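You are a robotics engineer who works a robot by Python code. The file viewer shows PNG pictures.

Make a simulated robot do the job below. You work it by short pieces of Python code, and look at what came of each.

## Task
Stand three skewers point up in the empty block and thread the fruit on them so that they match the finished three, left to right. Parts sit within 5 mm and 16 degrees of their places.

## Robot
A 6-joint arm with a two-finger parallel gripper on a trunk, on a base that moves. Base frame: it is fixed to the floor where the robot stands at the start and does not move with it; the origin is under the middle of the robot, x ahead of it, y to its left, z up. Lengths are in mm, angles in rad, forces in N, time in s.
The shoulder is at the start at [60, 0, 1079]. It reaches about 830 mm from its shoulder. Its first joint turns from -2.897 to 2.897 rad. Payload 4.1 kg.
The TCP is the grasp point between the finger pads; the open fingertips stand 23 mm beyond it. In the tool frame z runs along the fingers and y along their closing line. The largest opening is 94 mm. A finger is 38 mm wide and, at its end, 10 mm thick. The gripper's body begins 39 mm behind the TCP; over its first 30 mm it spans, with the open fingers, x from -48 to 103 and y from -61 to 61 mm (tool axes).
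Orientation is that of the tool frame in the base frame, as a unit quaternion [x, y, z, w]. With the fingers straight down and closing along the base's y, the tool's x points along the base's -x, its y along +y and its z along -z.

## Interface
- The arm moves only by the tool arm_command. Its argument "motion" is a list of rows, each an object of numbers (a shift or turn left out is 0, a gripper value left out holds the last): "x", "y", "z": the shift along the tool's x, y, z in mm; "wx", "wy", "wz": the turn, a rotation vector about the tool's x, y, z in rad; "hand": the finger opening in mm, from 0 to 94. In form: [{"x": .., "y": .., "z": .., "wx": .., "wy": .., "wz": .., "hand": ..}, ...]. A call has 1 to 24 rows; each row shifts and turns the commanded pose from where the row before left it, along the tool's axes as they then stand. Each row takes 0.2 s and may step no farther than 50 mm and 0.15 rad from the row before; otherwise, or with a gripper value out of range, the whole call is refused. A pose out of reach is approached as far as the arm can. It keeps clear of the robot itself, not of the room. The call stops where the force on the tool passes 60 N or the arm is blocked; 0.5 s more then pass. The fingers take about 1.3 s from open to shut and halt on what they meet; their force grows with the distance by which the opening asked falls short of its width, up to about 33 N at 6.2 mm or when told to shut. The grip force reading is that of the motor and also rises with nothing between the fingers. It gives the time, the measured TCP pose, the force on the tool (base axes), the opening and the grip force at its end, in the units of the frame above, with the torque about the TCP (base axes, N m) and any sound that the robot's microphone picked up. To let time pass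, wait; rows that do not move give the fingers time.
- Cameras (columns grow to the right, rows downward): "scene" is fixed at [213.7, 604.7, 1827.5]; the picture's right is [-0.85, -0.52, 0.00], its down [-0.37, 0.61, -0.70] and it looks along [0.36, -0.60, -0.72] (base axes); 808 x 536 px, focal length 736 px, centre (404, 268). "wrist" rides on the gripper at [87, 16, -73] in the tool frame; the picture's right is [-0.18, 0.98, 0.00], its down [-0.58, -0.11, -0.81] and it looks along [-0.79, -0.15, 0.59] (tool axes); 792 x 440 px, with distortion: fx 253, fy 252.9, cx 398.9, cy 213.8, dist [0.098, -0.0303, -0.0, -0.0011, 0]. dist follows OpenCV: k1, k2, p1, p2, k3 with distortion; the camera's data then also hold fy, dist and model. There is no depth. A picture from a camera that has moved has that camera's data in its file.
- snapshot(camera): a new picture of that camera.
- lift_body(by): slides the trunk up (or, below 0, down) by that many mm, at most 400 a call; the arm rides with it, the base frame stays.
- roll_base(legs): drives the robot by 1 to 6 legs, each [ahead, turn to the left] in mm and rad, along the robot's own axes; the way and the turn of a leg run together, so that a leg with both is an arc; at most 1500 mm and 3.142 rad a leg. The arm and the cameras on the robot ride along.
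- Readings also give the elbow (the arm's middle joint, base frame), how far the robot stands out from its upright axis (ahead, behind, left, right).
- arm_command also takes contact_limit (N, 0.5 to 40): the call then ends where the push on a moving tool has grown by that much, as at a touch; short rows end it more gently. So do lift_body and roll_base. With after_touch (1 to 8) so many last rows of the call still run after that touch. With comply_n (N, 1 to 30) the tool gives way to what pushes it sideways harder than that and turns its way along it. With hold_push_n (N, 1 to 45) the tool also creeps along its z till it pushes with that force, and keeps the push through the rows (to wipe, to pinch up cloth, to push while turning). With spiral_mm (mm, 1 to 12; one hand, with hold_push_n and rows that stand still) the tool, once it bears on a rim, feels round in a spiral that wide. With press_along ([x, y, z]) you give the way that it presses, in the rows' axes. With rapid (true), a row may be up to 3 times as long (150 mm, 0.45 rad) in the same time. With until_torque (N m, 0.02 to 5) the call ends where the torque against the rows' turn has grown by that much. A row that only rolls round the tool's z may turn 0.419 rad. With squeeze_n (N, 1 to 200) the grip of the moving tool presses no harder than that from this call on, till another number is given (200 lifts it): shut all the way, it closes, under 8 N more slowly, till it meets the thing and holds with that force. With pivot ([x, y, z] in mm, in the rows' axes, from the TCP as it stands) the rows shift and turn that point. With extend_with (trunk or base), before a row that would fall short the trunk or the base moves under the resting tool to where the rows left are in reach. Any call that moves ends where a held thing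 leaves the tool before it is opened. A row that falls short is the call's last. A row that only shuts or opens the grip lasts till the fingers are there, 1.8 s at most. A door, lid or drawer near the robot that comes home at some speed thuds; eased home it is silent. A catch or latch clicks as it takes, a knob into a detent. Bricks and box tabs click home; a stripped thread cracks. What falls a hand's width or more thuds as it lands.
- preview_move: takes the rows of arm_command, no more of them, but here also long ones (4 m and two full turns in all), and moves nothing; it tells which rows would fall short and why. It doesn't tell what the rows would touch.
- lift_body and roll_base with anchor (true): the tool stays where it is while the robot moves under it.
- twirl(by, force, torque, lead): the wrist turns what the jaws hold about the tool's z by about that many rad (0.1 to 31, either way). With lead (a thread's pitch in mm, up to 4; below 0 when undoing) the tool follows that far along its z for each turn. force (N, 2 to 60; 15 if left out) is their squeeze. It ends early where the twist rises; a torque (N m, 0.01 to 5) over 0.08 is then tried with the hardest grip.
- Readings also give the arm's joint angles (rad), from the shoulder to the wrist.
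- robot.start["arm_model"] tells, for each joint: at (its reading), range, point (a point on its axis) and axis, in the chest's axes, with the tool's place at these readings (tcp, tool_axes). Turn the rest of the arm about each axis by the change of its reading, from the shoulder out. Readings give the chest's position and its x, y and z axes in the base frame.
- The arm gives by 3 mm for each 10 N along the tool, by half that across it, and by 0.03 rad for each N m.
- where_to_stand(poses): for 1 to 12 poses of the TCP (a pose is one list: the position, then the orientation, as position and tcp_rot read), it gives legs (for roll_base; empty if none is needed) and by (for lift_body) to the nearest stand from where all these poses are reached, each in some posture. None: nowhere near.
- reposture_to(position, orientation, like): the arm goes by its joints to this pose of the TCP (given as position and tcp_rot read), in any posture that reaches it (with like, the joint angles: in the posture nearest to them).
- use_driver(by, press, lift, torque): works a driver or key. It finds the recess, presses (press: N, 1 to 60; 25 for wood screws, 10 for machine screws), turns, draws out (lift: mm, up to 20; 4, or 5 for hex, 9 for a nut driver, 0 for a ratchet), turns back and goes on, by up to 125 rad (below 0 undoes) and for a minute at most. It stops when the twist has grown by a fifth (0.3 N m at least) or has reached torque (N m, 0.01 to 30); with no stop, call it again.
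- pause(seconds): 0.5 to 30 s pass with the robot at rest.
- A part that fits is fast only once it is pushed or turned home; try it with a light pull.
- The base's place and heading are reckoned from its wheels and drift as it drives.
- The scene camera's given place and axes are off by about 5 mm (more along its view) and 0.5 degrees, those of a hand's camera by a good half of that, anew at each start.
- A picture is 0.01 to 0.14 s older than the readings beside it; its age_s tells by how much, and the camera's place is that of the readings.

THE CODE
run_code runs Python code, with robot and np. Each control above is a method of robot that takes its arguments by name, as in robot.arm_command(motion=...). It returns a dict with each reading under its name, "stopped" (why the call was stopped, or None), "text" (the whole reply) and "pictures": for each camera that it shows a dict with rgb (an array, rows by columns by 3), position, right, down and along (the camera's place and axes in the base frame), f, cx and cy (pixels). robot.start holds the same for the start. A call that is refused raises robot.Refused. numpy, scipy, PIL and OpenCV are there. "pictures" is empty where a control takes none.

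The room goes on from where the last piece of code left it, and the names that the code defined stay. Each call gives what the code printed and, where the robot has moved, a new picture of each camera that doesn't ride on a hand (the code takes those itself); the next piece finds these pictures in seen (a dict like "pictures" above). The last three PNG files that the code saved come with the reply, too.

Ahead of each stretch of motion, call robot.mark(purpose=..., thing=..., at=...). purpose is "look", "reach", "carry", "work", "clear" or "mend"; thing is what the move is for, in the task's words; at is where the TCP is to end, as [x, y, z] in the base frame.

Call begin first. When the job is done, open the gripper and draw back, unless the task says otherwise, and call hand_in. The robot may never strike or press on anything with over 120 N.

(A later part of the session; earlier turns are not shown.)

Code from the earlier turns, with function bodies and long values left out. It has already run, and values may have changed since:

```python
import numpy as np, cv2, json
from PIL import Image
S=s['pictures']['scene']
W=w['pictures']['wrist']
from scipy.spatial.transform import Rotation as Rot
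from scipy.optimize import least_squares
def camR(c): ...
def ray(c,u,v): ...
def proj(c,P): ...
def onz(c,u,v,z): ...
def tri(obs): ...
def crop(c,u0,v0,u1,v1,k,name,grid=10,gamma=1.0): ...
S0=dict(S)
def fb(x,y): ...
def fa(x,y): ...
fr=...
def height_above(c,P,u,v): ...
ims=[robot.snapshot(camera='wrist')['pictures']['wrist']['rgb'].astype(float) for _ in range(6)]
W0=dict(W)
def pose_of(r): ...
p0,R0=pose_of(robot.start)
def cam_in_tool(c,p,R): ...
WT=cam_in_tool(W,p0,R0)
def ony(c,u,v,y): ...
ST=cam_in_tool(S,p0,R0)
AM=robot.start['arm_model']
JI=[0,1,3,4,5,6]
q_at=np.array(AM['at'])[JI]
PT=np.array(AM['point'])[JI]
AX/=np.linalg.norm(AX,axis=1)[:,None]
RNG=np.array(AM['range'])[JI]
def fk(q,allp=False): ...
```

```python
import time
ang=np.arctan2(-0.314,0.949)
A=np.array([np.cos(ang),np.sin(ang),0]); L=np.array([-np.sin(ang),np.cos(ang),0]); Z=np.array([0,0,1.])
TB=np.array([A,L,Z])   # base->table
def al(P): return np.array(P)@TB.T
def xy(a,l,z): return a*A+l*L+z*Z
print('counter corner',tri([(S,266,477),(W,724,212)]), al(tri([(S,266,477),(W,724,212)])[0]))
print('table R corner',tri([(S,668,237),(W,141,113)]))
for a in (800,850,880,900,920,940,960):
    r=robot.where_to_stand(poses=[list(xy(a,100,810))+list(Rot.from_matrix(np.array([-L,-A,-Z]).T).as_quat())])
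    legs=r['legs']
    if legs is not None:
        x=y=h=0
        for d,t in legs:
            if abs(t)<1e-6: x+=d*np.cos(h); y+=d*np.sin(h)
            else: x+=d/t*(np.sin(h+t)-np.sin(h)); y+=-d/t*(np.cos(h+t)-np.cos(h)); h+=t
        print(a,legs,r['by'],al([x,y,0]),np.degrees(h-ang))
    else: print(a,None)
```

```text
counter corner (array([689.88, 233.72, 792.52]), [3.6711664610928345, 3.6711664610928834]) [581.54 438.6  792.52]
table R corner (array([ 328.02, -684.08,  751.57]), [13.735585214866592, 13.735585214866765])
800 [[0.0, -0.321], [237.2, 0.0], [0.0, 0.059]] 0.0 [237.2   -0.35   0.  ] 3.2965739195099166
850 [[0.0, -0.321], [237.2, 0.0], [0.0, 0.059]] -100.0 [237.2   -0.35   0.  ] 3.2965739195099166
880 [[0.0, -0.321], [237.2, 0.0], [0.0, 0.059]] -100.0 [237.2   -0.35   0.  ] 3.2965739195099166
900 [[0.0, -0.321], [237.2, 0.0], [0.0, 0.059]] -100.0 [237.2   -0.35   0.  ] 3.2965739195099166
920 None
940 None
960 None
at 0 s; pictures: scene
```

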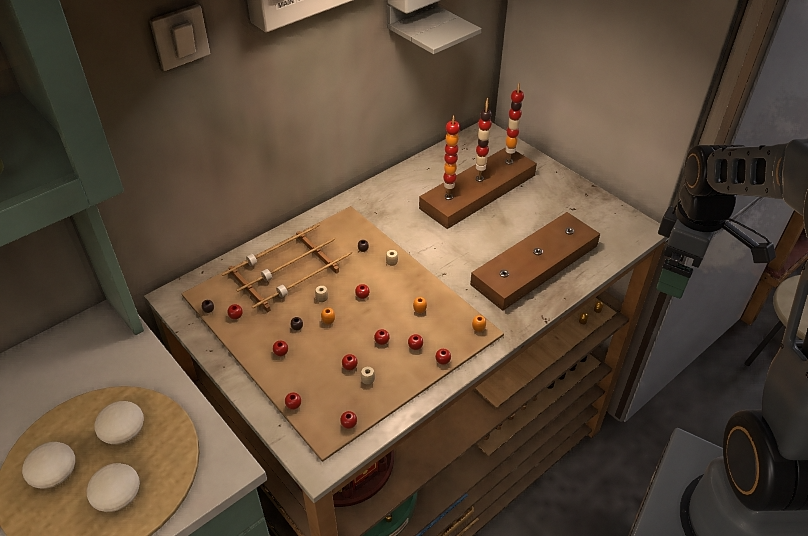

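```python
def Rz(t): return Rot.from_rotvec([0,0,t]).as_matrix()
def Ry(t): return Rot.from_rotvec([0,t,0]).as_matrix()
def Rx(t): return Rot.from_rotvec([t,0,0]).as_matrix()
E1=np.array([36.27,312.2]); E2=np.array([-36.21,336.83]); L1=np.linalg.norm(E1); L2=np.linalg.norm(E2)
b1=np.arctan2(*E1); b2=np.arctan2(*E2)
def ik(p,R,chest,head):
    "p,R in base frame; returns list of q (6), elbow up, both wrist flips"
    Rc=Rz(head); pc=Rc.T@(p-chest); Rr=Rc.T@R
    w=pc-177*Rr[:,2]-np.array([60,0,0.1]); r=np.hypot(w[0],w[1]); yaw=np.arctan2(w[1],w[0]); D=np.hypot(r,w[2])
    if D>L1+L2-1e-6: return []
    g=np.arccos(np.clip((D*D-L1*L1-L2*L2)/(2*L1*L2),-1,1))
    t1=np.arctan2(r,w[2])-np.arctan2(L2*np.sin(g),L1+L2*np.cos(g))
    q2=t1-b1; q3=g+b1-b2
    M=(Rz(yaw)@Ry(q2+q3)).T@Rr
    q5=np.arccos(np.clip(M[2,2],-1,1)); q4=np.arctan2(M[1,2],M[0,2]); q6=np.arctan2(M[2,1],-M[2,0])
    wr=lambda x:(x+np.pi)%(2*np.pi)-np.pi
    return [np.array([-yaw,q2,q3,q4,q5,q6]),np.array([-yaw,q2,q3,wr(q4+np.pi),-q5,wr(q6+np.pi)])]
def margin(q): return np.min(np.minimum(q-RNG[:,0],RNG[:,1]-q))
print(ik(p0,R0,np.array([-.2,0,1078.7]),0)[0])
def Rfruit(h,th):
    "tool z leans by th from straight down toward heading h (table frame, deg), camera on top"
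    h=np.radians(h)+ang; th=np.radians(th); H=np.array([np.cos(h),np.sin(h),0])
    z=np.sin(th)*H-np.cos(th)*Z; x=np.cos(th)*H+np.sin(th)*Z
    return np.array([x,np.cross(z,x),z]).T
def Rsk(phi,X=None):
    x=-L if X is None else X; n=np.cross(Z,x); n/=np.linalg.norm(n)
    z=np.sin(np.radians(phi))*n-np.cos(np.radians(phi))*np.cross(x,n)
    return np.array([x,np.cross(z,x),z]).T
FR={k:onz(S,*fb(*v),790) for k,v in fr.items()}
HO=[xy(638,-144,804),xy(637,-238,804),xy(636,-332,804)]
def show(n,p,R,ch):
    s=ik(p,R,ch,ang)
    print(n,[(np.round(q,2),round(margin(q),2)) for q in s[:1]])
for l0,zc in [(30,1079),(60,1079),(30,1000)]:
    ch=xy(228,l0,zc); print('---',l0,zc)
    for a,phi in [(994,30),(994,35),(940,20),(940,25),(885,10),(885,15)]:
        R=Rsk(phi); show(('sk',a,phi),xy(a,168,794)-17*R[:,2],R,ch)
    for i,H in enumerate(HO):
        for h in (-70,-85):
            R=Rfruit(h,90); show(('ins',i,h),H+Z*75-17*R[:,2],R,ch)
        for h in (0,-15):
            R=Rfruit(h,57); show(('thr',i,h),H+Z*70,R,ch); show(('thrtop',i,h),H+Z*260,R,ch)
```

```text
[ 1.    0.15  2.07  0.    0.92 -1.  ]
--- 30 1079
('sk', 994, 30) [(array([-0.22,  1.4 ,  0.69, -0.21,  0.55, -1.19]), np.float64(0.66))]
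('sk', 994, 35) [(array([-0.23,  1.34,  0.83, -0.35,  0.39, -1.06]), np.float64(0.71))]
('sk', 940, 20) [(array([-0.23,  1.25,  0.95, -0.14,  0.61, -1.24]), np.float64(0.81))]
('sk', 940, 25) [(array([-0.24,  1.2 ,  1.06, -0.23,  0.46, -1.15]), np.float64(0.86))]
('sk', 885, 10) [(array([-0.24,  1.15,  1.13, -0.06,  0.7 , -1.28]), np.float64(0.91))]
('sk', 885, 15) [(array([-0.25,  1.1 ,  1.23, -0.12,  0.56, -1.23]), np.float64(0.96))]
('ins', 0, -70) [(array([-0.03,  1.  ,  2.25, -1.89,  1.6 ,  0.1 ]), np.float64(0.32))]
('ins', 0, -85) [(array([-0.06,  1.01,  2.09, -1.6 ,  1.57, -0.04]), np.float64(0.44))]
('thr', 0, 0) [(array([0.71, 0.65, 2.46, 2.41, 0.97, 0.03]), np.float64(0.11))]
('thrtop', 0, 0) [(array([ 0.71, -0.05,  2.49,  1.8 ,  0.6 ,  0.86]), np.float64(0.08))]
('thr', 0, -15) [(array([ 0.58,  0.64,  2.52,  2.83,  1.01, -0.01]), np.float64(0.04))]
('thrtop', 0, -15) [(array([ 0.58, -0.11,  2.55,  2.34,  0.37,  0.59]), np.float64(0.02))]
('ins', 1, -70) [(array([ 0.29,  1.  ,  2.21, -2.21,  1.61,  0.05]), np.float64(0.35))]
('ins', 1, -85) [(array([ 0.22,  1.01,  2.07, -1.88,  1.55, -0.06]), np.float64(0.45))]
('thr', 1, 0) [(array([0.93, 0.71, 2.23, 2.09, 0.88, 0.21]), np.float64(0.34))]
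('thrtop', 1, 0) [(array([0.93, 0.14, 2.26, 1.57, 0.74, 0.94]), np.float64(0.31))]
('thr', 1, -15) [(array([0.84, 0.68, 2.32, 2.5 , 0.88, 0.1 ]), np.float64(0.25))]
('thrtop', 1, -15) [(array([0.84, 0.07, 2.35, 1.91, 0.51, 0.84]), np.float64(0.22))]
('ins', 2, -70) [(array([ 0.57,  1.01,  2.09, -2.49,  1.54, -0.03]), np.float64(0.37))]
('ins', 2, -85) [(array([ 0.47,  1.04,  1.96, -2.12,  1.49, -0.12]), np.float64(0.51))]
('thr', 2, 0) [(array([1.07, 0.81, 1.94, 1.79, 0.85, 0.46]), np.float64(0.63))]
('thrtop', 2, 0) [(array([1.07, 0.35, 1.96, 1.4 , 0.84, 1.05]), np.float64(0.6))]
('thr', 2, -15) [(array([1.01, 0.77, 2.06, 2.2 , 0.78, 0.31]), np.float64(0.51))]
('thrtop', 2, -15) [(array([1.01, 0.27, 2.08, 1.65, 0.61, 1.01]), np.float64(0.48))]
--- 60 1079
('sk', 994, 30) [(array([-0.18,  1.36,  0.76, -0.18,  0.51, -1.26]), np.float64(0.7))]
('sk', 994, 35) [(array([-0.18,  1.32,  0.89, -0.3 ,  0.35, -1.14]), np.float64(0.74))]
('sk', 940, 20) [(array([-0.18,  1.22,  1.  , -0.11,  0.58, -1.3 ]), np.float64(0.84))]
('sk', 940, 25) [(array([-0.19,  1.18,  1.11, -0.19,  0.43, -1.23]), np.float64(0.88))]
('sk', 885, 10) [(array([-0.19,  1.12,  1.17, -0.05,  0.68, -1.34]), np.float64(0.93))]
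('sk', 885, 15) [(array([-0.2 ,  1.08,  1.27, -0.1 ,  0.53, -1.3 ]), np.float64(0.98))]
('ins', 0, -70) [(array([ 0.08,  1.  ,  2.24, -1.99,  1.61,  0.09]), np.float64(0.32))]
('ins', 0, -85) [(array([ 0.03,  1.01,  2.09, -1.69,  1.57, -0.04]), np.float64(0.44))]
('thr', 0, 0) [(array([0.79, 0.66, 2.39, 2.31, 0.93, 0.08]), np.float64(0.18))]
('thrtop', 0, 0) [(array([0.79, 0.01, 2.42, 1.72, 0.65, 0.88]), np.float64(0.15))]
('thr', 0, -15) [(array([0.68, 0.65, 2.46, 2.72, 0.97, 0.02]), np.float64(0.11))]
('thrtop', 0, -15) [(array([ 0.68, -0.06,  2.49,  2.17,  0.42,  0.7 ]), np.float64(0.07))]
('ins', 1, -70) [(array([ 0.39,  1.  ,  2.18, -2.31,  1.6 ,  0.03]), np.float64(0.39))]
('ins', 1, -85) [(array([ 0.31,  1.02,  2.04, -1.96,  1.54, -0.07]), np.float64(0.47))]
('thr', 1, 0) [(array([0.98, 0.74, 2.14, 1.99, 0.87, 0.29]), np.float64(0.42))]
('thrtop', 1, 0) [(array([0.98, 0.2 , 2.17, 1.51, 0.77, 0.97]), np.float64(0.4))]
('thr', 1, -15) [(array([0.9 , 0.7 , 2.24, 2.41, 0.84, 0.16]), np.float64(0.32))]
('thrtop', 1, -15) [(array([0.9 , 0.13, 2.27, 1.82, 0.54, 0.9 ]), np.float64(0.3))]
('ins', 2, -70) [(array([ 0.64,  1.02,  2.03, -2.56,  1.5 , -0.05]), np.float64(0.3))]
('ins', 2, -85) [(array([ 0.54,  1.05,  1.91, -2.19,  1.46, -0.15]), np.float64(0.54))]
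('thr', 2, 0) [(array([1.1 , 0.85, 1.83, 1.71, 0.85, 0.55]), np.float64(0.73))]
('thrtop', 2, 0) [(array([1.1 , 0.42, 1.86, 1.35, 0.87, 1.09]), np.float64(0.71))]
('thr', 2, -15) [(array([1.05, 0.8 , 1.96, 2.1 , 0.76, 0.39]), np.float64(0.61))]
('thrtop', 2, -15) [(array([1.05, 0.33, 1.98, 1.57, 0.63, 1.07]), np.float64(0.58))]
--- 30 1000
('sk', 994, 30) [(array([-0.22,  1.21,  0.81, -0.19,  0.62, -1.22]), np.float64(0.77))]
('sk', 994, 35) [(array([-0.23,  1.16,  0.93, -0.29,  0.46, -1.12]), np.float64(0.9))]
('sk', 940, 20) [(array([-0.23,  1.08,  1.02, -0.12,  0.71, -1.26]), np.float64(0.98))]
('sk', 940, 25) [(array([-0.24,  1.04,  1.13, -0.19,  0.56, -1.19]), np.float64(1.02))]
('sk', 885, 10) [(array([-0.24,  0.98,  1.18, -0.06,  0.81, -1.29]), np.float64(1.08))]
('sk', 885, 15) [(array([-0.25,  0.94,  1.28, -0.1 ,  0.67, -1.25]), np.float64(1.12))]
('ins', 0, -70) [(array([-0.03,  0.71,  2.38, -1.89,  1.55, -0.05]), np.float64(0.18))]
('ins', 0, -85) [(array([-0.06,  0.75,  2.22, -1.6 ,  1.57, -0.18]), np.float64(0.35))]
('thr', 0, 0) [(array([0.71, 0.33, 2.52, 2.26, 0.79, 0.26]), np.float64(0.04))]
('thrtop', 0, 0) [(array([ 0.71, -0.23,  2.37,  1.37,  0.59,  1.38]), np.float64(0.19))]
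('thr', 0, -15) [(array([0.58, 0.3 , 2.59, 2.75, 0.76, 0.11]), np.float64(-0.02))]
('thrtop', 0, -15) [(array([ 0.58, -0.3 ,  2.43,  1.43,  0.27,  1.54]), np.float64(0.13))]
('ins', 1, -70) [(array([ 0.29,  0.72,  2.35, -2.21,  1.52, -0.06]), np.float64(0.22))]
('ins', 1, -85) [(array([ 0.22,  0.75,  2.19, -1.87,  1.51, -0.18]), np.float64(0.37))]
('thr', 1, 0) [(array([0.93, 0.45, 2.29, 1.92, 0.8 , 0.46]), np.float64(0.28))]
('thrtop', 1, 0) [(array([ 0.93, -0.01,  2.16,  1.3 ,  0.77,  1.31]), np.float64(0.41))]
('thr', 1, -15) [(array([0.84, 0.4 , 2.38, 2.36, 0.71, 0.3 ]), np.float64(0.19))]
('thrtop', 1, -15) [(array([ 0.84, -0.1 ,  2.24,  1.42,  0.48,  1.4 ]), np.float64(0.32))]
('ins', 2, -70) [(array([ 0.57,  0.75,  2.22, -2.48,  1.43, -0.11]), np.float64(0.35))]
('ins', 2, -85) [(array([ 0.47,  0.79,  2.08, -2.11,  1.43, -0.23]), np.float64(0.48))]
('thr', 2, 0) [(array([1.07, 0.6 , 1.99, 1.65, 0.83, 0.67]), np.float64(0.57))]
('thrtop', 2, 0) [(array([1.07, 0.22, 1.87, 1.22, 0.9 , 1.33]), np.float64(0.69))]
('thr', 2, -15) [(array([1.01, 0.54, 2.11, 2.03, 0.69, 0.53]), np.float64(0.46))]
('thrtop', 2, -15) [(array([1.01, 0.13, 1.99, 1.32, 0.63, 1.41]), np.float64(0.58))]
at 0 s; pictures: none, as the robot has not moved
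```

```python
def boxpts(x0,x1,y0,y1,z0,z1,st=6):
    xs,ys,zs=[np.linspace(a,b,max(2,int(np.ceil((b-a)/st))+1)) for a,b in ((x0,x1),(y0,y1),(z0,z1))]
    G=np.stack(np.meshgrid(xs,ys,zs,indexing='ij'),-1).reshape(-1,3)
    m=(np.isclose(G[:,0],x0)|np.isclose(G[:,0],x1)|np.isclose(G[:,1],y0)|np.isclose(G[:,1],y1)|np.isclose(G[:,2],z0)|np.isclose(G[:,2],z1))
    return G[m]
def cylpts(r,z0,z1):
    t=np.linspace(0,2*np.pi,28,endpoint=False); return np.array([[r*np.cos(a),r*np.sin(a),z] for a in t for z in np.linspace(z0,z1,5)])
def sphpts(c,r,n=120):
    i=np.arange(n)+.5; ph=np.arccos(1-2*i/n); t=np.pi*(1+5**.5)*i
    return np.array(c)+r*np.c_[np.cos(t)*np.sin(ph),np.sin(t)*np.sin(ph),np.cos(ph)]
BODY=np.vstack([boxpts(-29,29,-47,47,-100,-39,9),boxpts(-48,-29,-24,24,-100,-39,8),cylpts(46,-135,-100),sphpts([0,0,-177],62,200)])
CAMB=sphpts([95,17,-79],19,60)
def fingers(w): return np.vstack([boxpts(-19,19,w/2,w/2+10,10,23),boxpts(-19,19,w/2,w/2+14,-39,10,8),boxpts(-19,19,-w/2-10,-w/2,10,23),boxpts(-19,19,-w/2-14,-w/2,-39,10,8)])
DIM={'r':(12.7,23.5),'o':(11.5,28),'d':(10,21),'b':(11,24)}
ZB=777.
def dcyl(P,c,r,z0,z1):
    dr=np.hypot(P[:,0]-c[0],P[:,1]-c[1])-r; dz=np.maximum(z0-P[:,2],P[:,2]-z1)
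    return np.min(np.where((dr<0)&(dz<0),np.maximum(dr,dz),np.hypot(np.maximum(dr,0),np.maximum(dz,0))))
def dbox(Pt,lo,hi):
    d=np.maximum(np.array(lo)-Pt,Pt-np.array(hi)); return np.min(np.where((d<0).all(1),d.max(1),np.linalg.norm(np.maximum(d,0),axis=1)))
print('bars',[al(onz(S,*p,795)) for p in [(229,268),(267,305),(298,232),(336,267)]])
BOXES={'bar1':([868,232,770],[1012,246,798]),'bar2':([868,76,770],[1012,90,798]),'blk':([592,-378,770],[682,-96,805]),'mblk':([830,-452,770],[920,-170,805])}
def armpts(q,chest,head):
    _,_,pts,_=fk(q,True); pts=pts@Rz(head).T+chest
    return pts[2],pts[4]
def clear(p,R,w,fruits,skewers=(),q=None,chest=None):
    P=np.vstack([BODY,CAMB,fingers(w)])@R.T+p
    out={}
    for k in fruits: out[k]=dcyl(P,FR[k],DIM[k[0]][0],ZB,ZB+DIM[k[0]][1])
    Pt=al(P)
    for k,b in BOXES.items(): out[k]=dbox(Pt,*b)
    for i in skewers: out['sk%d'%i]=dcyl(P,HO[i],13,800,1012)
    if q is not None:
        e,wr=armpts(q,chest,ang); F=e+(wr-e)*np.linspace(0,1,12)[:,None]
        for i in skewers: out['fa%d'%i]=dcyl(F,HO[i],13,800,1012)-52
        ca=al(chest); out['plate']=dbox(Pt,[ca[0]-100,ca[1]-110,ca[2]-200],[ca[0]+185,ca[1]+110,ca[2]-160])
        out['column']=dcyl(P,chest+60*A,100,chest[2]-160,chest[2]+60)
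    return out
def fpos(th,hc=9.5):
    t=np.radians(th); return np.array([-19,0,23.])+hc*np.array([np.sin(t),0,-np.cos(t)])
def pickopts(k,chest,th,rem):
    res=[]
    for h in range(-20,125,5):
        R=Rfruit(h,th); c=np.r_[FR[k][:2],ZB+12]; p=c-R@fpos(th)
        ok=True;qs=[]
        for dz in (0,100):
            s=ik(p+Z*dz,R,chest,ang)
            if not s: ok=False;break
            qs.append(s[0])
        if not ok or qs[0][3]<0.3 or qs[1][3]<0.3: continue
        m=min(margin(q) for q in qs)
        if m<0.08 or min(q[2] for q in qs)<0.55 or min(q[4] for q in qs)<0.25: continue
        cl=clear(p,R,42,[j for j in rem if j!=k],(0,1,2),qs[0],chest)
        hard=min(v for n,v in cl.items() if n not in FR and not n.startswith('bar'))
        if hard<20 or min(cl['bar1'],cl['bar2'])<6: continue
        res.append((h,[n for n,v in cl.items() if n in FR and v<6]))
    return res
for a0,l0,zc in [(228,60,1079),(228,60,1140),(228,110,1100),(170,60,1079)]:
    ch=xy(a0,l0,zc); print('----',a0,l0,zc)
    for k in FR: print(k,al(FR[k])[:2].round(),' '.join('%d%s'%(h,'('+','.join(b)+')' if b else '') for h,b in pickopts(k,ch,57,list(FR))))
```

```text
bars [array([1002.22,  249.74,  795.  ]), array([872.33, 246.03, 795.  ]), array([1000.17,   87.66,  795.  ]), array([868.6 ,  88.43, 795.  ])]
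---- 228 60 1079
d1 [947. 330.] 35(r1) 40(r1) 45(r1)
r1 [903. 298.] 30
d2 [804. 227.] 35(o3) 40(o3) 45(o3) 50(o3) 55(o3) 60(o3) 65(o3,b2) 70(o3,b2) 75(o3,b2) 80(o3,b2) 85(o3,b2) 90(o3,b2) 95(o3,b2) 100(o3,b2) 105(o3,b2) 110(o3,b2) 115(o3,b2) 120(o3,b2)
r2 [776. 282.] 40 45 50 55 60 65(d2) 70(d2) 75(d2,o3) 80(o3) 85(d2,o3) 90(d2,o3) 95(d2,o3) 100(d2,o3) 105(d2,o3) 110(d2,o3) 115(d2) 120(d2)
r3 [669. 328.] 50(r4) 55 60 65 70 75 80 85 90 95 100 105 110 115 120
r4 [579. 279.] 80 85 90 95 100(b1) 105(b1) 110(b1) 115(b1) 120(b1)
r5 [672. 207.] 45(b1,r6) 50(b1,r6) 55(b1,r6) 60(b1,r6) 65(b1,r6) 70(b1,r6) 75(b1,r6) 80(b1,r6) 85(b1,r6) 90(b1,r6) 95(b1,r6) 100(b1,r6) 105(b1,r6) 110(b1,r6) 115(b1,r6) 120(b1,r6)
b1 [628. 201.] 65(r5) 70(r5) 75(r5,r7) 80(r5,r6,r7) 85(r5,r6) 90(r5,r6) 95(r5) 100(r5,r6) 105(r5,r6,r7) 110(r5,r6) 115(r5,r6) 120(r5,r6)
r6 [679. 128.] 40(r7) 45(r7) 50(r7) 55(r7) 60(r7) 65(r7) 70(r7) 75(r7,o2) 80(r7,o2) 85(r7,o2) 90(r7,o2) 95(r7,o2) 100(o2) 105(o2) 110(o2) 115(o2) 120(o2)
r7 [631.  89.] 55(r8) 60(r8) 65(r8) 70(r8) 110(o2) 115(o2) 120(o2)
r8 [575.  73.] 70 75(o1) 80(o1) 85(o1)
o1 [588. -28.] 
o2 [692.  25.] 20 25 30 35 40(o1)
r9 [790.  86.] 20(o2) 25(o2) 30 35 40(o2) 45(o2) 50 55 60 65 70 75 80 85 90(b3) 95(b3) 100(b3) 105(b3) 110(b3) 115(b3) 120(b3)
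o3 [782. 173.] 30 35 40 45 50(r9) 55(r9) 60(r9) 65 70(r9) 75(r9) 80(r9) 85(r9) 90(r9) 95(r9,b2) 100(r9,b2) 105(r9,b2) 110(r9,b2) 115(r9,b2) 120(r9,b2)
b2 [835. 149.] 25(r9,o3) 30(r9,o3) 35(r9,o3) 40(r9,o3) 45(r9) 50(r9) 55(r9) 60(r9) 65(r9) 70(r9) 75(r9) 80(r9) 85(r9) 90(r9)
d3 [888.   7.] 10(b3) 15(b3) 20(b3) 25(b3) 30(b3) 35(b3) 40(b3) 45(b3)
b3 [823. -16.] 5 10
---- 228 60 1140
d1 [947. 330.] 30(r1) 35(r1) 40(r1) 45(r1)
r1 [903. 298.] 
d2 [804. 227.] 35(o3) 40(o3) 45(o3) 50(o3) 55(o3) 60(o3) 65(o3,b2) 70(o3,b2) 75(o3,b2) 80(o3,b2) 85(o3,b2) 90(o3,b2) 95(o3,b2) 100(o3,b2) 105(o3,b2) 110(o3,b2) 115(o3,b2) 120(o3,b2)
r2 [776. 282.] 40 45 50 55 60 65(d2) 70(d2) 75(d2,o3) 80(o3) 85(d2,o3) 90(d2,o3) 95(d2,o3) 100(d2,o3) 105(d2,o3) 110(d2,o3) 115(d2) 120(d2)
r3 [669. 328.] 50(r4) 55 60 65 70 75 80 85 90 95 100 105 110 115 120
r4 [579. 279.] 70 75 80 85 90 95 100(b1) 105(b1) 110(b1) 115(b1) 120(b1)
r5 [672. 207.] 40(b1) 45(b1,r6) 50(b1,r6) 55(b1,r6) 60(b1,r6) 65(b1,r6) 70(b1,r6) 75(b1,r6) 80(b1,r6) 85(b1,r6) 90(b1,r6) 95(b1,r6) 100(b1,r6) 105(b1,r6) 110(b1,r6) 115(b1,r6) 120(b1,r6)
b1 [628. 201.] 55(r5) 60(r5) 65(r5) 70(r5) 75(r5,r7) 80(r5,r6,r7) 85(r5,r6) 90(r5,r6) 95(r5) 100(r5,r6) 105(r5,r6,r7) 110(r5,r6) 115(r5,r6) 120(r5,r6)
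r6 [679. 128.] 25(r7) 30(r7) 35(r7) 40(r7) 45(r7) 50(r7) 55(r7) 60(r7) 65(r7) 70(r7) 75(r7,o2) 80(r7,o2) 85(r7,o2) 90(r7,o2) 95(r7,o2) 100(o2) 105(o2) 110(o2) 115(o2) 120(o2)
r7 [631.  89.] 45(r8) 50(r8) 55(r8) 60(r8) 65(r8) 70(r8) 110(o2) 115(o2) 120(o2)
r8 [575.  73.] 65 70 75(o1) 80(o1) 85(o1)
o1 [588. -28.] 35
o2 [692.  25.] 10 15(o1) 20 25 30 35 40(o1)
r9 [790.  86.] 20(o2) 25(o2) 30 35 40(o2) 45(o2) 50 55 60 65 70 75 80 85 90(b3) 95(b3) 100(b3) 105(b3) 110(b3) 115(b3) 120(b3)
o3 [782. 173.] 30 35 40 45 50(r9) 55(r9) 60(r9) 65 70(r9) 75(r9) 80(r9) 85(r9) 90(r9) 95(r9,b2) 100(r9,b2) 105(r9,b2) 110(r9,b2) 115(r9,b2) 120(r9,b2)
b2 [835. 149.] 25(r9,o3) 30(r9,o3) 35(r9,o3) 40(r9,o3) 45(r9) 50(r9) 55(r9) 60(r9) 65(r9) 70(r9) 75(r9) 80(r9) 85(r9) 90(r9)
d3 [888.   7.] 10(b3) 15(b3) 20(b3) 25(b3) 30(b3) 35(b3) 40(b3) 45(b3) 50(b3)
b3 [823. -16.] 5 10
---- 228 110 1100
d1 [947. 330.] 30(r1) 35(r1) 40(r1) 45(r1)
r1 [903. 298.] 30
d2 [804. 227.] 30(o3) 35(o3) 40(o3) 45(o3) 50(o3) 55(o3) 60(o3) 65(o3,b2) 70(o3,b2) 75(o3,b2) 80(o3,b2) 85(o3,b2) 90(o3,b2) 95(o3,b2) 100(o3,b2) 105(o3,b2) 110(o3,b2) 115(o3,b2) 120(o3,b2)
r2 [776. 282.] 35 40 45 50 55 60 65(d2) 70(d2) 75(d2,o3) 80(o3) 85(d2,o3) 90(d2,o3) 95(d2,o3) 100(d2,o3) 105(d2,o3) 110(d2,o3) 115(d2) 120(d2)
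r3 [669. 328.] 45(r4) 50(r4) 55 60 65 70 75 80 85 90 95 100 105 110 115 120
r4 [579. 279.] 80 85 90 95 100(b1) 105(b1) 110(b1) 115(b1) 120(b1)
r5 [672. 207.] 40(b1) 45(b1,r6) 50(b1,r6) 55(b1,r6) 60(b1,r6) 65(b1,r6) 70(b1,r6) 75(b1,r6) 80(b1,r6) 85(b1,r6) 90(b1,r6) 95(b1,r6) 100(b1,r6) 105(b1,r6) 110(b1,r6) 115(b1,r6) 120(b1,r6)
b1 [628. 201.] 60(r5) 65(r5) 70(r5) 75(r5,r7) 80(r5,r6,r7) 85(r5,r6) 90(r5,r6) 95(r5) 100(r5,r6) 105(r5,r6,r7) 110(r5,r6) 115(r5,r6) 120(r5,r6)
r6 [679. 128.] 35(r7) 40(r7) 45(r7) 50(r7) 55(r7) 60(r7) 65(r7) 70(r7) 75(r7,o2) 80(r7,o2) 85(r7,o2) 90(r7,o2) 95(r7,o2) 100(o2) 105(o2) 110(o2) 115(o2) 120(o2)
r7 [631.  89.] 45(r8) 50(r8) 55(r8) 60(r8) 65(r8) 70(r8) 110(o2) 115(o2) 120(o2)
r8 [575.  73.] 60 65 70 75(o1) 80(o1) 85(o1)
o1 [588. -28.] 30 35
o2 [692.  25.] 5 10 15(o1) 20 25 30 35 40(o1) 120
r9 [790.  86.] 15(o2) 20(o2) 25(o2) 30 35 40(o2) 45(o2) 50 55 60 65 70 75 80 85 90(b3) 95(b3) 100(b3) 105(b3) 110(b3) 115(b3) 120(b3)
o3 [782. 173.] 25 30 35 40 45 50(r9) 55(r9) 60(r9) 65 70(r9) 75(r9) 80(r9) 85(r9) 90(r9) 95(r9,b2) 100(r9,b2) 105(r9,b2) 110(r9,b2) 115(r9,b2) 120(r9,b2)
b2 [835. 149.] 20(r9,o3) 25(r9,o3) 30(r9,o3) 35(r9,o3) 40(r9,o3) 45(r9) 50(r9) 55(r9) 60(r9) 65(r9) 70(r9) 75(r9) 80(r9) 85(r9) 90(r9)
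d3 [888.   7.] 5(b3) 10(b3) 15(b3) 20(b3) 25(b3) 30(b3) 35(b3) 40(b3) 45(b3) 50(b3) 55(b3) 60(b3) 65(b3) 70(b3)
b3 [823. -16.] 0 5 10
---- 170 60 1079
d1 [947. 330.] 35(r1) 40(r1)
r1 [903. 298.] 
d2 [804. 227.] 30(o3) 35(o3) 40(o3) 45(o3) 50(o3) 55(o3) 60(o3) 65(o3,b2) 70(o3,b2) 75(o3,b2) 80(o3,b2) 85(o3,b2) 90(o3,b2) 95(o3,b2) 100(o3,b2) 105(o3,b2)
r2 [776. 282.] 35 40 45 50 55 60 65(d2) 70(d2) 75(d2,o3) 80(o3) 85(d2,o3) 90(d2,o3) 95(d2,o3) 100(d2,o3) 105(d2,o3) 110(d2,o3) 115(d2)
r3 [669. 328.] 45(r4) 50(r4) 55 60 65 70 75 80 85 90 95 100 105 110 115 120
r4 [579. 279.] 55 60 65 70 75 80 85 90 95 100(b1) 105(b1) 110(b1) 115(b1) 120(b1)
r5 [672. 207.] 35(b1) 40(b1) 45(b1,r6) 50(b1,r6) 55(b1,r6) 60(b1,r6) 65(b1,r6) 70(b1,r6) 75(b1,r6) 80(b1,r6) 85(b1,r6) 90(b1,r6) 95(b1,r6) 100(b1,r6) 105(b1,r6) 110(b1,r6) 115(b1,r6) 120(b1,r6)
b1 [628. 201.] 35 40 45 50(r5) 55(r5) 60(r5) 65(r5) 70(r5) 75(r5,r7) 80(r5,r6,r7) 85(r5,r6) 90(r5,r6) 95(r5) 100(r5,r6) 105(r5,r6,r7) 110(r5,r6) 115(r5,r6) 120(r5,r6)
r6 [679. 128.] 25(r7) 30(r7) 35(r7) 40(r7) 45(r7) 50(r7) 55(r7) 60(r7) 65(r7) 70(r7) 75(r7,o2) 80(r7,o2) 85(r7,o2) 90(r7,o2) 95(r7,o2) 100(o2) 105(o2) 110(o2) 115(o2) 120(o2)
r7 [631.  89.] 30(r8) 35(r8) 40(r8) 45(r8) 50(r8) 55(r8) 60(r8) 65(r8) 70(r8) 110(o2) 115(o2) 120(o2)
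r8 [575.  73.] 55 60 65 70 75(o1) 80(o1) 85(o1)
o1 [588. -28.] 30 35
o2 [692.  25.] 10 15(o1) 20 25 30 35 40(o1)
r9 [790.  86.] 15(o2) 20(o2) 25(o2) 30 35 40(o2) 45(o2) 50 55 60 65 70 75 80 85 90(b3) 95(b3) 100(b3) 105(b3)
o3 [782. 173.] 25 30 35 40 45 50(r9) 55(r9) 60(r9) 65 70(r9) 75(r9) 80(r9) 85(r9) 90(r9) 95(r9,b2) 100(r9,b2) 105(r9,b2) 110(r9,b2) 115(r9,b2)
b2 [835. 149.] 20(r9,o3) 25(r9,o3) 30(r9,o3) 35(r9,o3) 40(r9,o3) 45(r9) 50(r9) 55(r9) 60(r9) 65(r9) 70(r9) 75(r9) 80(r9) 85(r9) 90(r9)
d3 [888.   7.] 5(b3) 10(b3) 15(b3) 20(b3) 25(b3) 30(b3) 35(b3)
b3 [823. -16.] 5 10
at 0 s; pictures: none, as the robot has not moved
```

```python
def drive(legs,st=(-2.9,-0.5,0.003),n=20):
    x,y,h=st; tr=[]
    for d,t in legs:
        for i in range(n):
            x+=d/n*np.cos(h+t/n/2); y+=d/n*np.sin(h+t/n/2); h+=t/n; tr.append((x,y,h))
    return np.array(tr)
t1=0.15; t2=ang-0.003-t1
sol=least_squares(lambda d:al(np.r_[drive([(d[0],t1),(d[1],t2)])[-1,:2],0])[:2]-[225,75],[100,140]).x
legs=[[round(sol[0],1),t1],[round(sol[1],1),round(t2,4)]]; print(legs)
tr=drive(legs); print('max front corner a',max(al(np.r_[x,y,0]+Rz(h)@[255,-272,0])[0] for x,y,h in tr))
LOG=[]
def keep(r,tag,n=3):
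    "store readings with averaged resting pictures"
    e={'tag':tag,'r':{k:v for k,v in r.items() if k!='pictures'}}
    e['p'],e['R']=pose_of(r)
    for cam in ('wrist','scene'):
        ps=[robot.snapshot(camera=cam)['pictures'][cam] for _ in range(n)]
        c=dict(ps[-1]); c['rgb']=np.mean([q['rgb'].astype(float) for q in ps],0).round().astype(np.uint8); e[cam]=c
    LOG.append(e); return e
LOG.append({'tag':'start','r':{k:v for k,v in robot.start.items() if k!='pictures'},'p':p0,'R':R0,'wrist':W0,'scene':S0})
robot.mark(purpose='reach',thing='skewers',at=[float(v) for v in xy(486,-238,1030)])
r=robot.roll_base(legs=legs); print(r['text'])
e=keep(r,'stand',4); Image.fromarray(e['wrist']['rgb']).resize((1584,880),Image.BICUBIC).save('w.png')
```

```text
[[np.float64(130.8), 0.15], [np.float64(111.2), np.float64(-0.4725)]]
max front corner a 482.629608558899
t: 3.0
position: [399.0, -377.0, 1030.5]
tcp_rot: [0.156, 0.988, 0.0, -0.001]
force: [-0.1, -0.4, 0.0]
moment: [0.0, -0.01, 0.01]
grip_width: 93.9
grasp_force: 0.1
joint angles: [0.997, 0.148, 0.0, 2.072, 0.0, 0.922, -0.997]
elbow: [327.2, -96.0, 1381.1]
trunk travel left (down, up): [-509.0, 81.0]
robot x, y, heading: [246.3, 0.8, -0.315]
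stands out: [316.0, 263.0, 272.0, 373.0]
chest position: [245.3, 1.9, 1079.0]
chest axes: [[0.9509, -0.3095, 0.0001], [0.3095, 0.9509, 0.0], [-0.0001, 0.0, 1.0]]
at 3 s; pictures: scene, w.png
```

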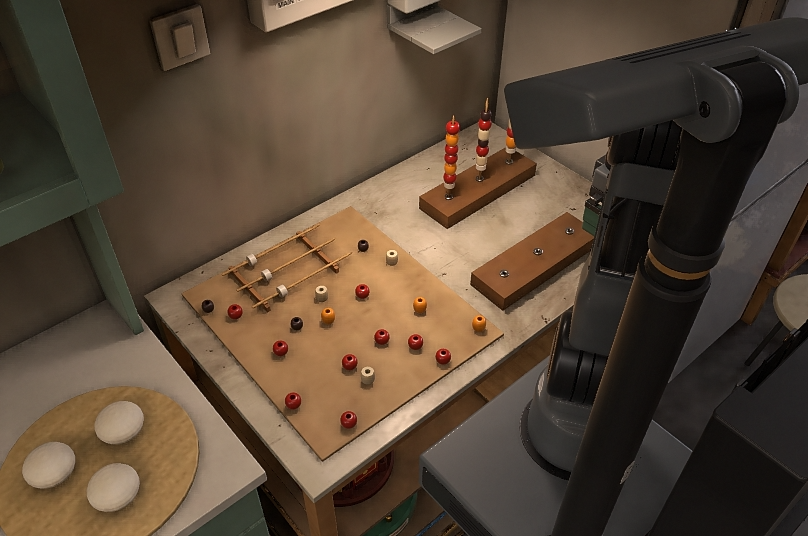

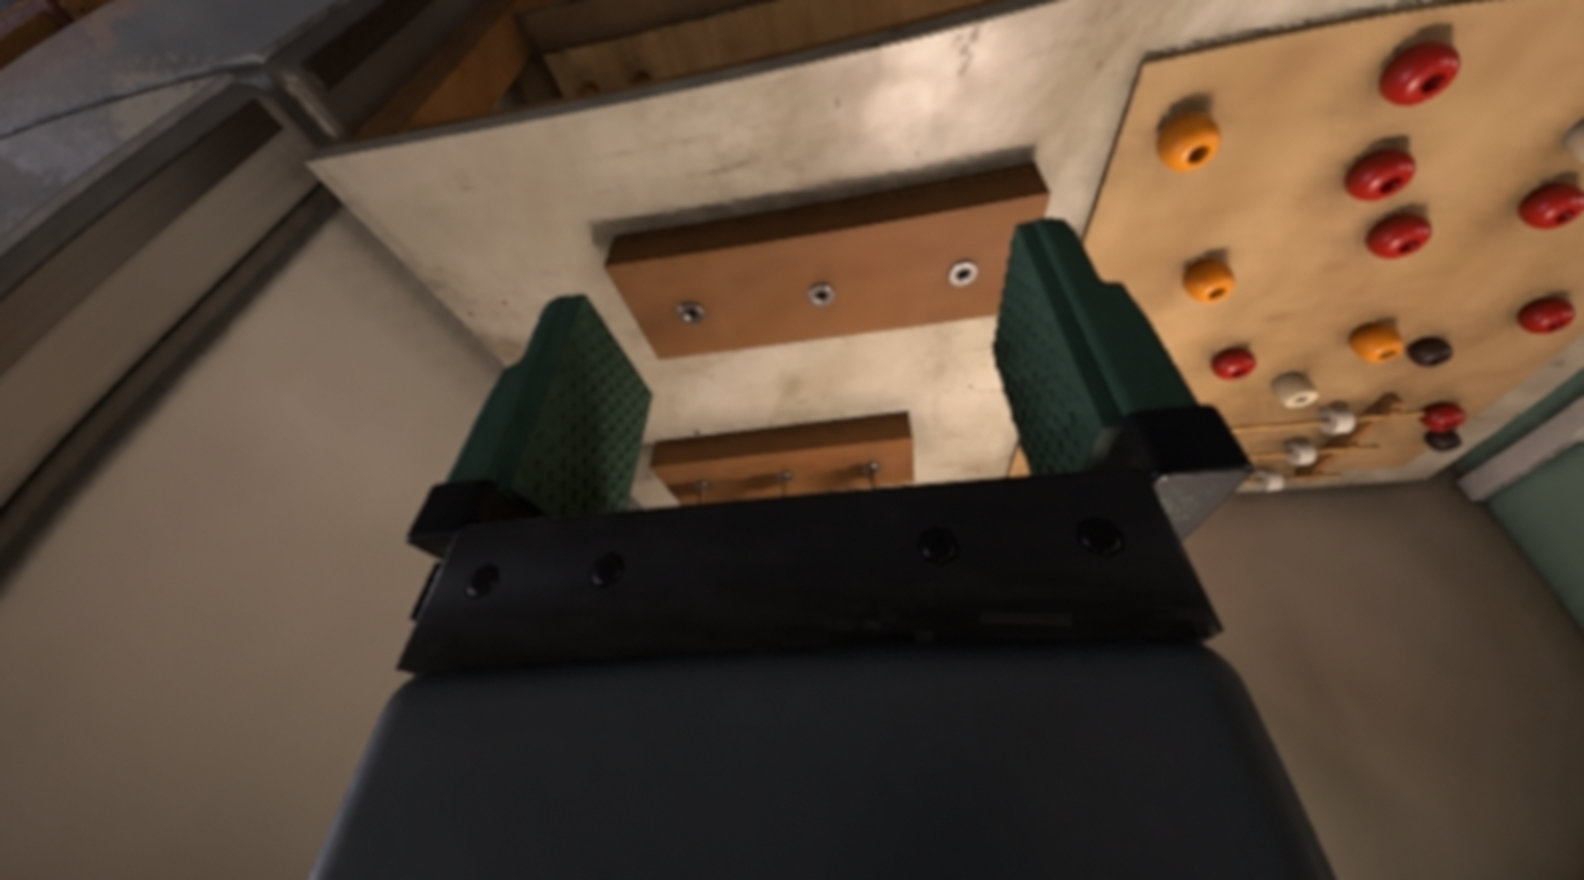

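```python
e=LOG[-1]
WT1=cam_in_tool(e['wrist'],e['p'],e['R']); print({k:np.round(WT1[k],4).tolist() for k in ('position','right','down','along')}); print({k:np.round(WT[k],4).tolist() for k in ('position','right','down','along')})
def q_of(r): return np.array(r['joint angles'])[JI]
def fk_of(r):
    p,R=fk(q_of(r)); C=np.array(r['chest axes']).T
    return C@p+np.array(r['chest position']),C@R
for g in LOG:
    pf,Rf=fk_of(g['r']); print(pf,g['p'],cam_in_tool(g['wrist'],pf,Rf)['position'])
ims=[robot.snapshot(camera='wrist')['pictures']['wrist']['rgb'].astype(float) for _ in range(8)]
e['wrist']['rgb']=np.mean(ims,0).round().astype(np.uint8)
crop(W0,195,135,345,345,6,'a.png',grid=10,gamma=.45)
crop(W0,450,100,635,325,6,'b.png',grid=10,gamma=.45)
```

```text
{'position': [87.6841, 17.7709, -72.3325], 'right': [-0.1859, 0.9826, -0.0006], 'down': [-0.5796, -0.1101, -0.8074], 'along': [-0.7934, -0.1498, 0.5901]}
{'position': [86.0, 17.7, -71.5], 'right': [-0.1838, 0.983, 0.0013], 'down': [-0.5822, -0.1078, -0.8059], 'along': [-0.792, -0.1489, 0.5921]}
[ 261.73 -312.46 1030.42] [ 261.4 -312.9 1030.2] [ 86.35  17.28 -71.25]
[ 397.67 -376.28 1030.74] [ 399.  -377.  1030.5] [ 86.1   17.42 -72.23]
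at 3 s; pictures: a.png, b.png
```

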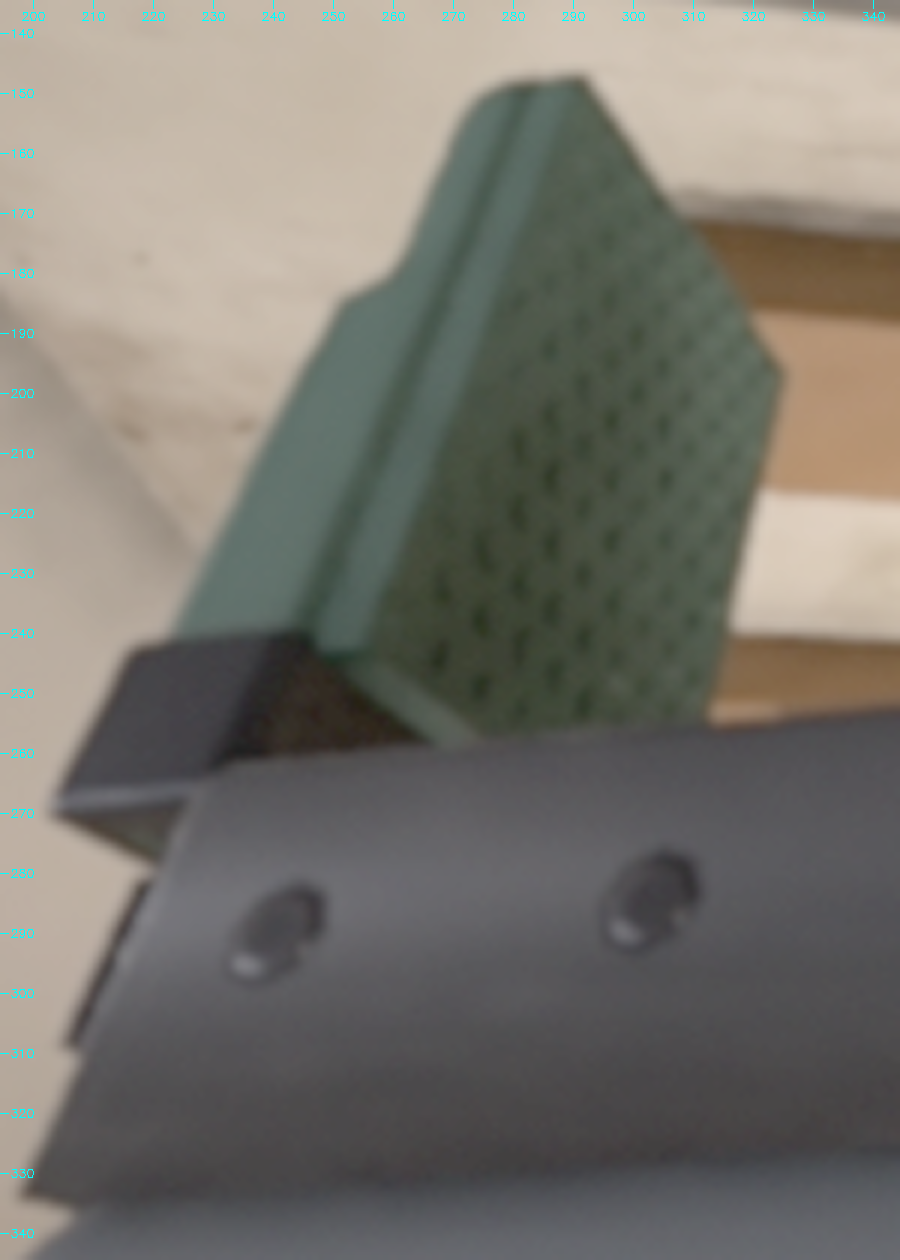

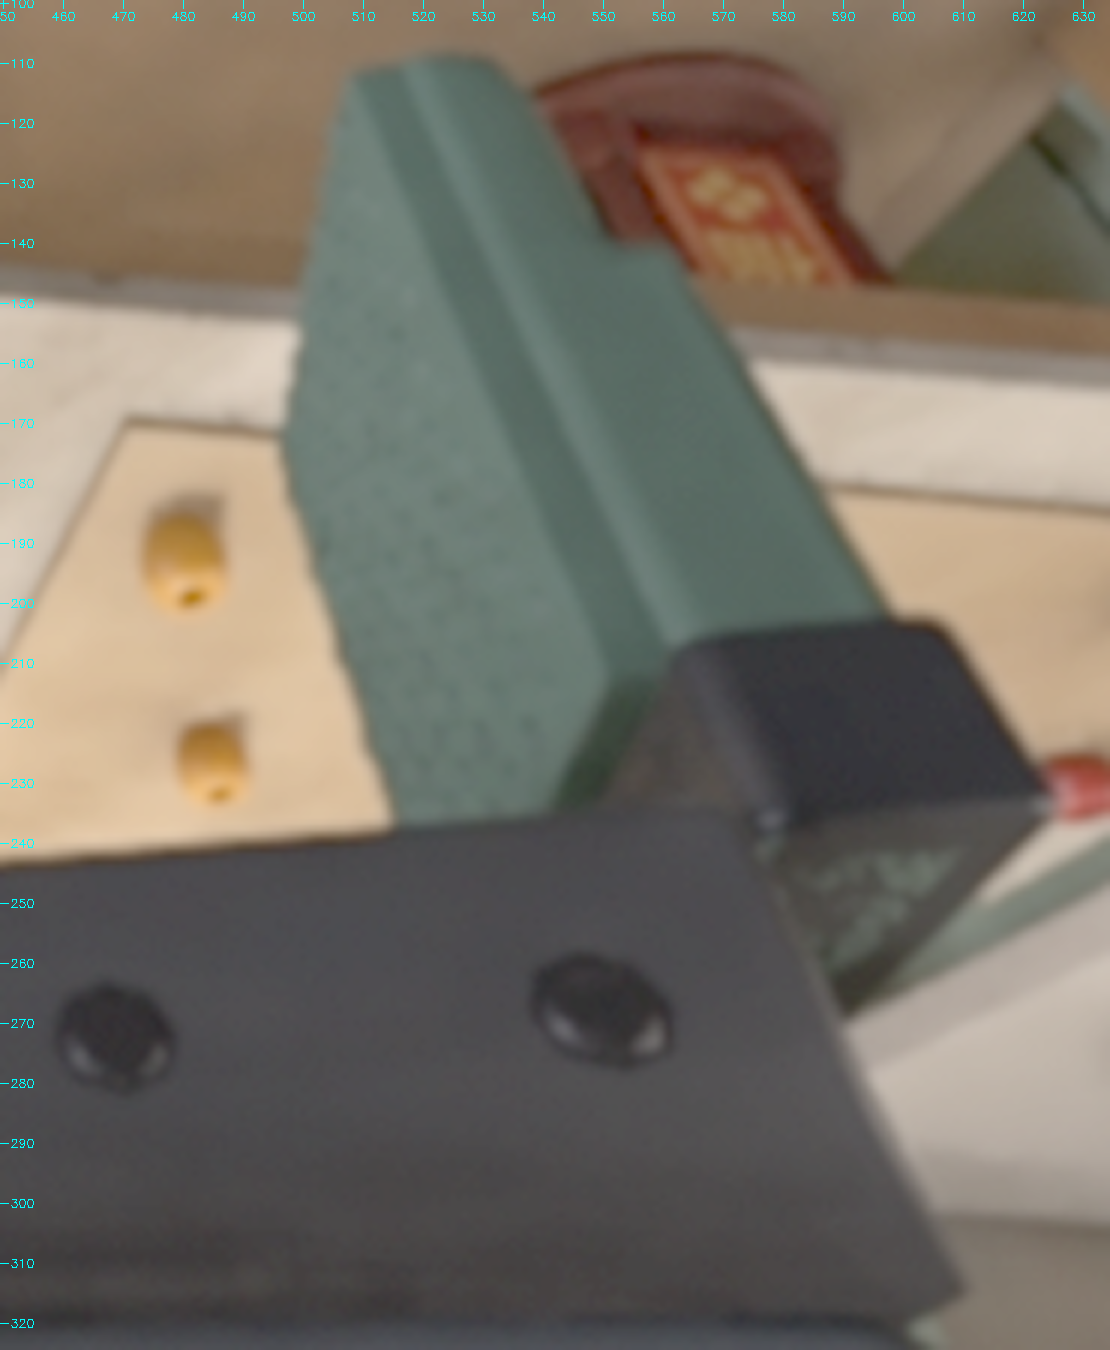

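```python
pairs={'tn':((291.9,147.25),(507.4,112.25)),'tf':((325.4,197.1),(495.9,173.9)),'rn':((255.4,243.2),(550.75,212.4)),
       'so':((241.1,289.9),(550.1,268.1)),'si':((303.1,284.75),(468.9,272.4)),'rc':((198.25,333.9),(610.75,315.6)),'bk':((202.6,268.9),(625.6,233.4))}
from scipy.linalg import polar
Rn=polar((camR(WT)+camR(WT1))/2)[0]; pn=np.array([86.7,17.0,-72.3])
def mkcam(base,pos,Rm):
    c={k:base[k] for k in ('f','cx','cy','fy','dist','rgb') if k in base}; c['position']=np.array(pos,float); c['right'],c['down'],c['along']=Rm; return c
def wcam_tool(x): return mkcam(W,pn+x[:3],Rn@Rot.from_rotvec(x[3:6]).as_matrix().T)
def fing_res(x,y):
    c=wcam_tool(x); hw,zt,zr=y[:3]; res=[]
    P={'tn':(hw,46.95,zt),'tf':(-hw,46.95,zt),'rn':(hw,46.95,zr),'so':(y[3],y[4],y[5]),'si':(y[3],y[6],y[5]),'rc':(y[3]+y[7],y[8],y[9]),'bk':(y[10],y[11],y[12])}
    for k,(a,b) in pairs.items():
        X,Y,Zz=P[k]; s=.6 if k in('tn','tf','rn') else 1.0
        res+=list((proj(c,[X,-Y,Zz])-a)/s)+list((proj(c,[X,Y,Zz])-b)/s)
    res+=[(hw-18)/1.5,(zt-22)/1.2,(y[3]-28)/3,y[7]/1,(y[11]-61)/1.]
    return res
y0=[18,22,-25,28,35,-46,18,0,45,-55,19,61,-35]
f=least_squares(lambda v:np.r_[fing_res(v[:6],v[6:]),v[:3]/3,v[3:6]/np.radians(.4)],np.r_[np.zeros(6),y0])
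print(pn+f.x[:3],np.degrees(f.x[3:6]),f.x[6:]); print(f.fun.round(1))
HE=f.x[:6].copy(); y0=f.x[6:].copy()
```

```text
[ 84.64  15.63 -72.25] [ 0.1  -0.05  0.12] [ 17.69  21.99 -28.02  24.87  38.74 -47.41  21.29  -0.41  46.   -57.47  18.89  60.47 -36.87]
[ 0.3 -0.1  0.3 -0.3 -0.2 -1.1  0.6  1.2 -0.2 -0.5 -0.5  0.6 -0.1  0.6 -0.1 -0.4  0.2  0.1  0.1 -0.1 -0.2  0.6 -0.1 -0.5  0.3  0.8  0.2 -0.7 -0.2 -0.  -1.
 -0.4 -0.5 -0.7 -0.5  0.   0.3 -0.1  0.3]
at 3 s; pictures: none, as the robot has not moved
```

```python
from scipy.interpolate import CubicSpline, PchipInterpolator
from scipy.spatial.transform import Slerp
def tool_from_cam(c):
    R=polar(camR(c).T@Rn)[0]; return c['position']-R@pn,R
def now(e=None):
    e=e or LOG[-1]; return tool_from_cam(e['wrist'])
def chest_of(e=None):
    e=e or LOG[-1]; ax=np.array(e['r']['chest axes']); return np.array(e['r']['chest position']),np.arctan2(ax[0][1],ax[0][0])
def path(wps,vmax=46,wmax=.135,blend=35,ease=True):
    "wps: [(p,R,hand)], first is the present pose. Corners are rounded; returns poses per row"
    P=np.array([w[0] for w in wps]); Rs=Rot.from_matrix(np.array([w[1] for w in wps])); H=np.array([w[2] for w in wps],float)
    seg=np.array([max(np.linalg.norm(P[i+1]-P[i])/vmax,(Rs[i].inv()*Rs[i+1]).magnitude()/wmax,1e-3) for i in range(len(P)-1)])
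    s=np.r_[0,np.cumsum(seg)]; sl=Slerp(s,Rs); T=s[-1]
    def at(t):
        b=min(blend/vmax,t,T-t); ts=np.clip(t+np.linspace(-b,b,15),0,T)
        return np.array([np.interp(ts,s,P[:,k]).mean() for k in range(3)]),sl(ts).mean().as_matrix(),float(np.interp(t,s,H))
    n=max(1,int(np.ceil(T+(1 if ease and T>1 else 0))))
    wv=np.ones(n)
    if ease and n>2: wv[0]=wv[-1]=.5
    return [at(min(t,T)) for t in np.cumsum(wv)/wv.sum()*T]
def rows_of(p,R,poses):
    rows=[]
    for P,Q,h in poses:
        d=R.T@(P-p); w=Rot.from_matrix(R.T@Q).as_rotvec()
        row=dict(zip(('x','y','z','wx','wy','wz'),[round(float(v),3) for v in d]+[round(float(v),5) for v in w]))
        if h is not None: row['hand']=round(float(h),1)
        rows.append(row); p,R=P,Q
    return rows
def check(poses,fruits=(),skewers=(),verbose=False,w=None):
    ch,hd=chest_of(); q=q_of(LOG[-1]['r']); worst={}; mm=9; jump=0
    for P,Q,h in poses:
        s=ik(P,Q,ch,hd)
        if not s: print('unreachable',al(P)); return
        qn=min(s,key=lambda x:np.abs(x-q).sum()); jump=max(jump,np.abs(qn-q).max()); q=qn; mm=min(mm,margin(q))
        cl=clear(P,Q,h if h is not None else w,fruits,skewers,q,ch)
        PP=np.vstack([BODY,CAMB])@Q.T+P
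        for i,m in enumerate(MOD): cl['mod%d'%i]=dcyl(PP,m,13,800,1012)
        for k,v in cl.items(): worst[k]=min(worst.get(k,1e9),v)
        if verbose: print(al(P).round(),q.round(2),min(cl,key=cl.get),round(min(cl.values())))
    print('rows',len(poses),'joint margin %.2f jump %.2f'%(mm,jump),'end q',q.round(2),{k:round(v) for k,v in sorted(worst.items(),key=lambda t:t[1])[:5]})
MOD=[xy(874,-218,804),xy(876,-311,804),xy(876,-405,804)]
def go(poses,tag,purpose,thing,start=None,**kw):
    p,R=start or now(); rows=rows_of(p,R,poses)
    robot.mark(purpose=purpose,thing=thing,at=[round(float(v),1) for v in poses[-1][0]])
    r=robot.arm_command(motion=rows,**kw); e=keep(r,tag); e['aim']=poses[-1]
    p,R=now(e)
    print(tag,'stopped:',r['stopped'],'| at',al(p).round(1),'err',al(p-poses[-1][0]).round(2),np.degrees(al(Rot.from_matrix(R@poses[-1][1].T).as_rotvec())).round(2),'| F',r['force'],'w',r['grip_width'],'gf',r['grasp_force'],'t',r['t'])
    extra=[l for l in r['text'].split('\n') if l.split(':')[0] not in ('t','position','tcp_rot','force','moment','grip_width','grasp_force','joint angles','elbow','trunk travel left (down, up)','robot x, y, heading','stands out','chest position','chest axes')]
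    if extra: print(extra)
    return e
def showw(e,name='w.png',k=2): Image.fromarray(e['wrist']['rgb']).resize((792*k,440*k),Image.BICUBIC).save(name)
p,R=now(); print(al(p))
ps=path([(p,R,94),(xy(720,0,950),Rsk(4),94)])
check(ps,list(FR)); print(robot.preview_move(motion=rows_of(p,R,ps))['text'])
e=go(ps,'mid1','reach','nearest skewer'); showw(e)
print(cam_in_tool(e['wrist'],e['p'],e['R'])['position'],cam_in_tool(e['wrist'],*fk_of(e['r']))['position'],e['r']['chest position'])
```

```text
[ 496.33 -231.86 1030.65]
rows 13 joint margin 0.42 jump 0.08 end q [ 0.19  0.44  1.95  0.02  0.69 -1.77] {'o2': 119, 'o1': 133, 'b3': 134, 'r7': 139, 'blk': 141}
every row is in reach
mid1 stopped: None | at [722.4   2.1 948.9] err [ 2.43  2.06 -1.15] [0.03 0.16 0.26] | F [-0.4, 0.5, 0.2] w 93.9 gf 0.0 t 6.1
["joints allow a turn about the tool's z of: [4.712, -1.222]"]
[ 86.99  15.68 -73.78] [ 86.95  15.   -71.98] [245.4, 2.0, 1079.0]
at 6 s; pictures: scene, w.png
```

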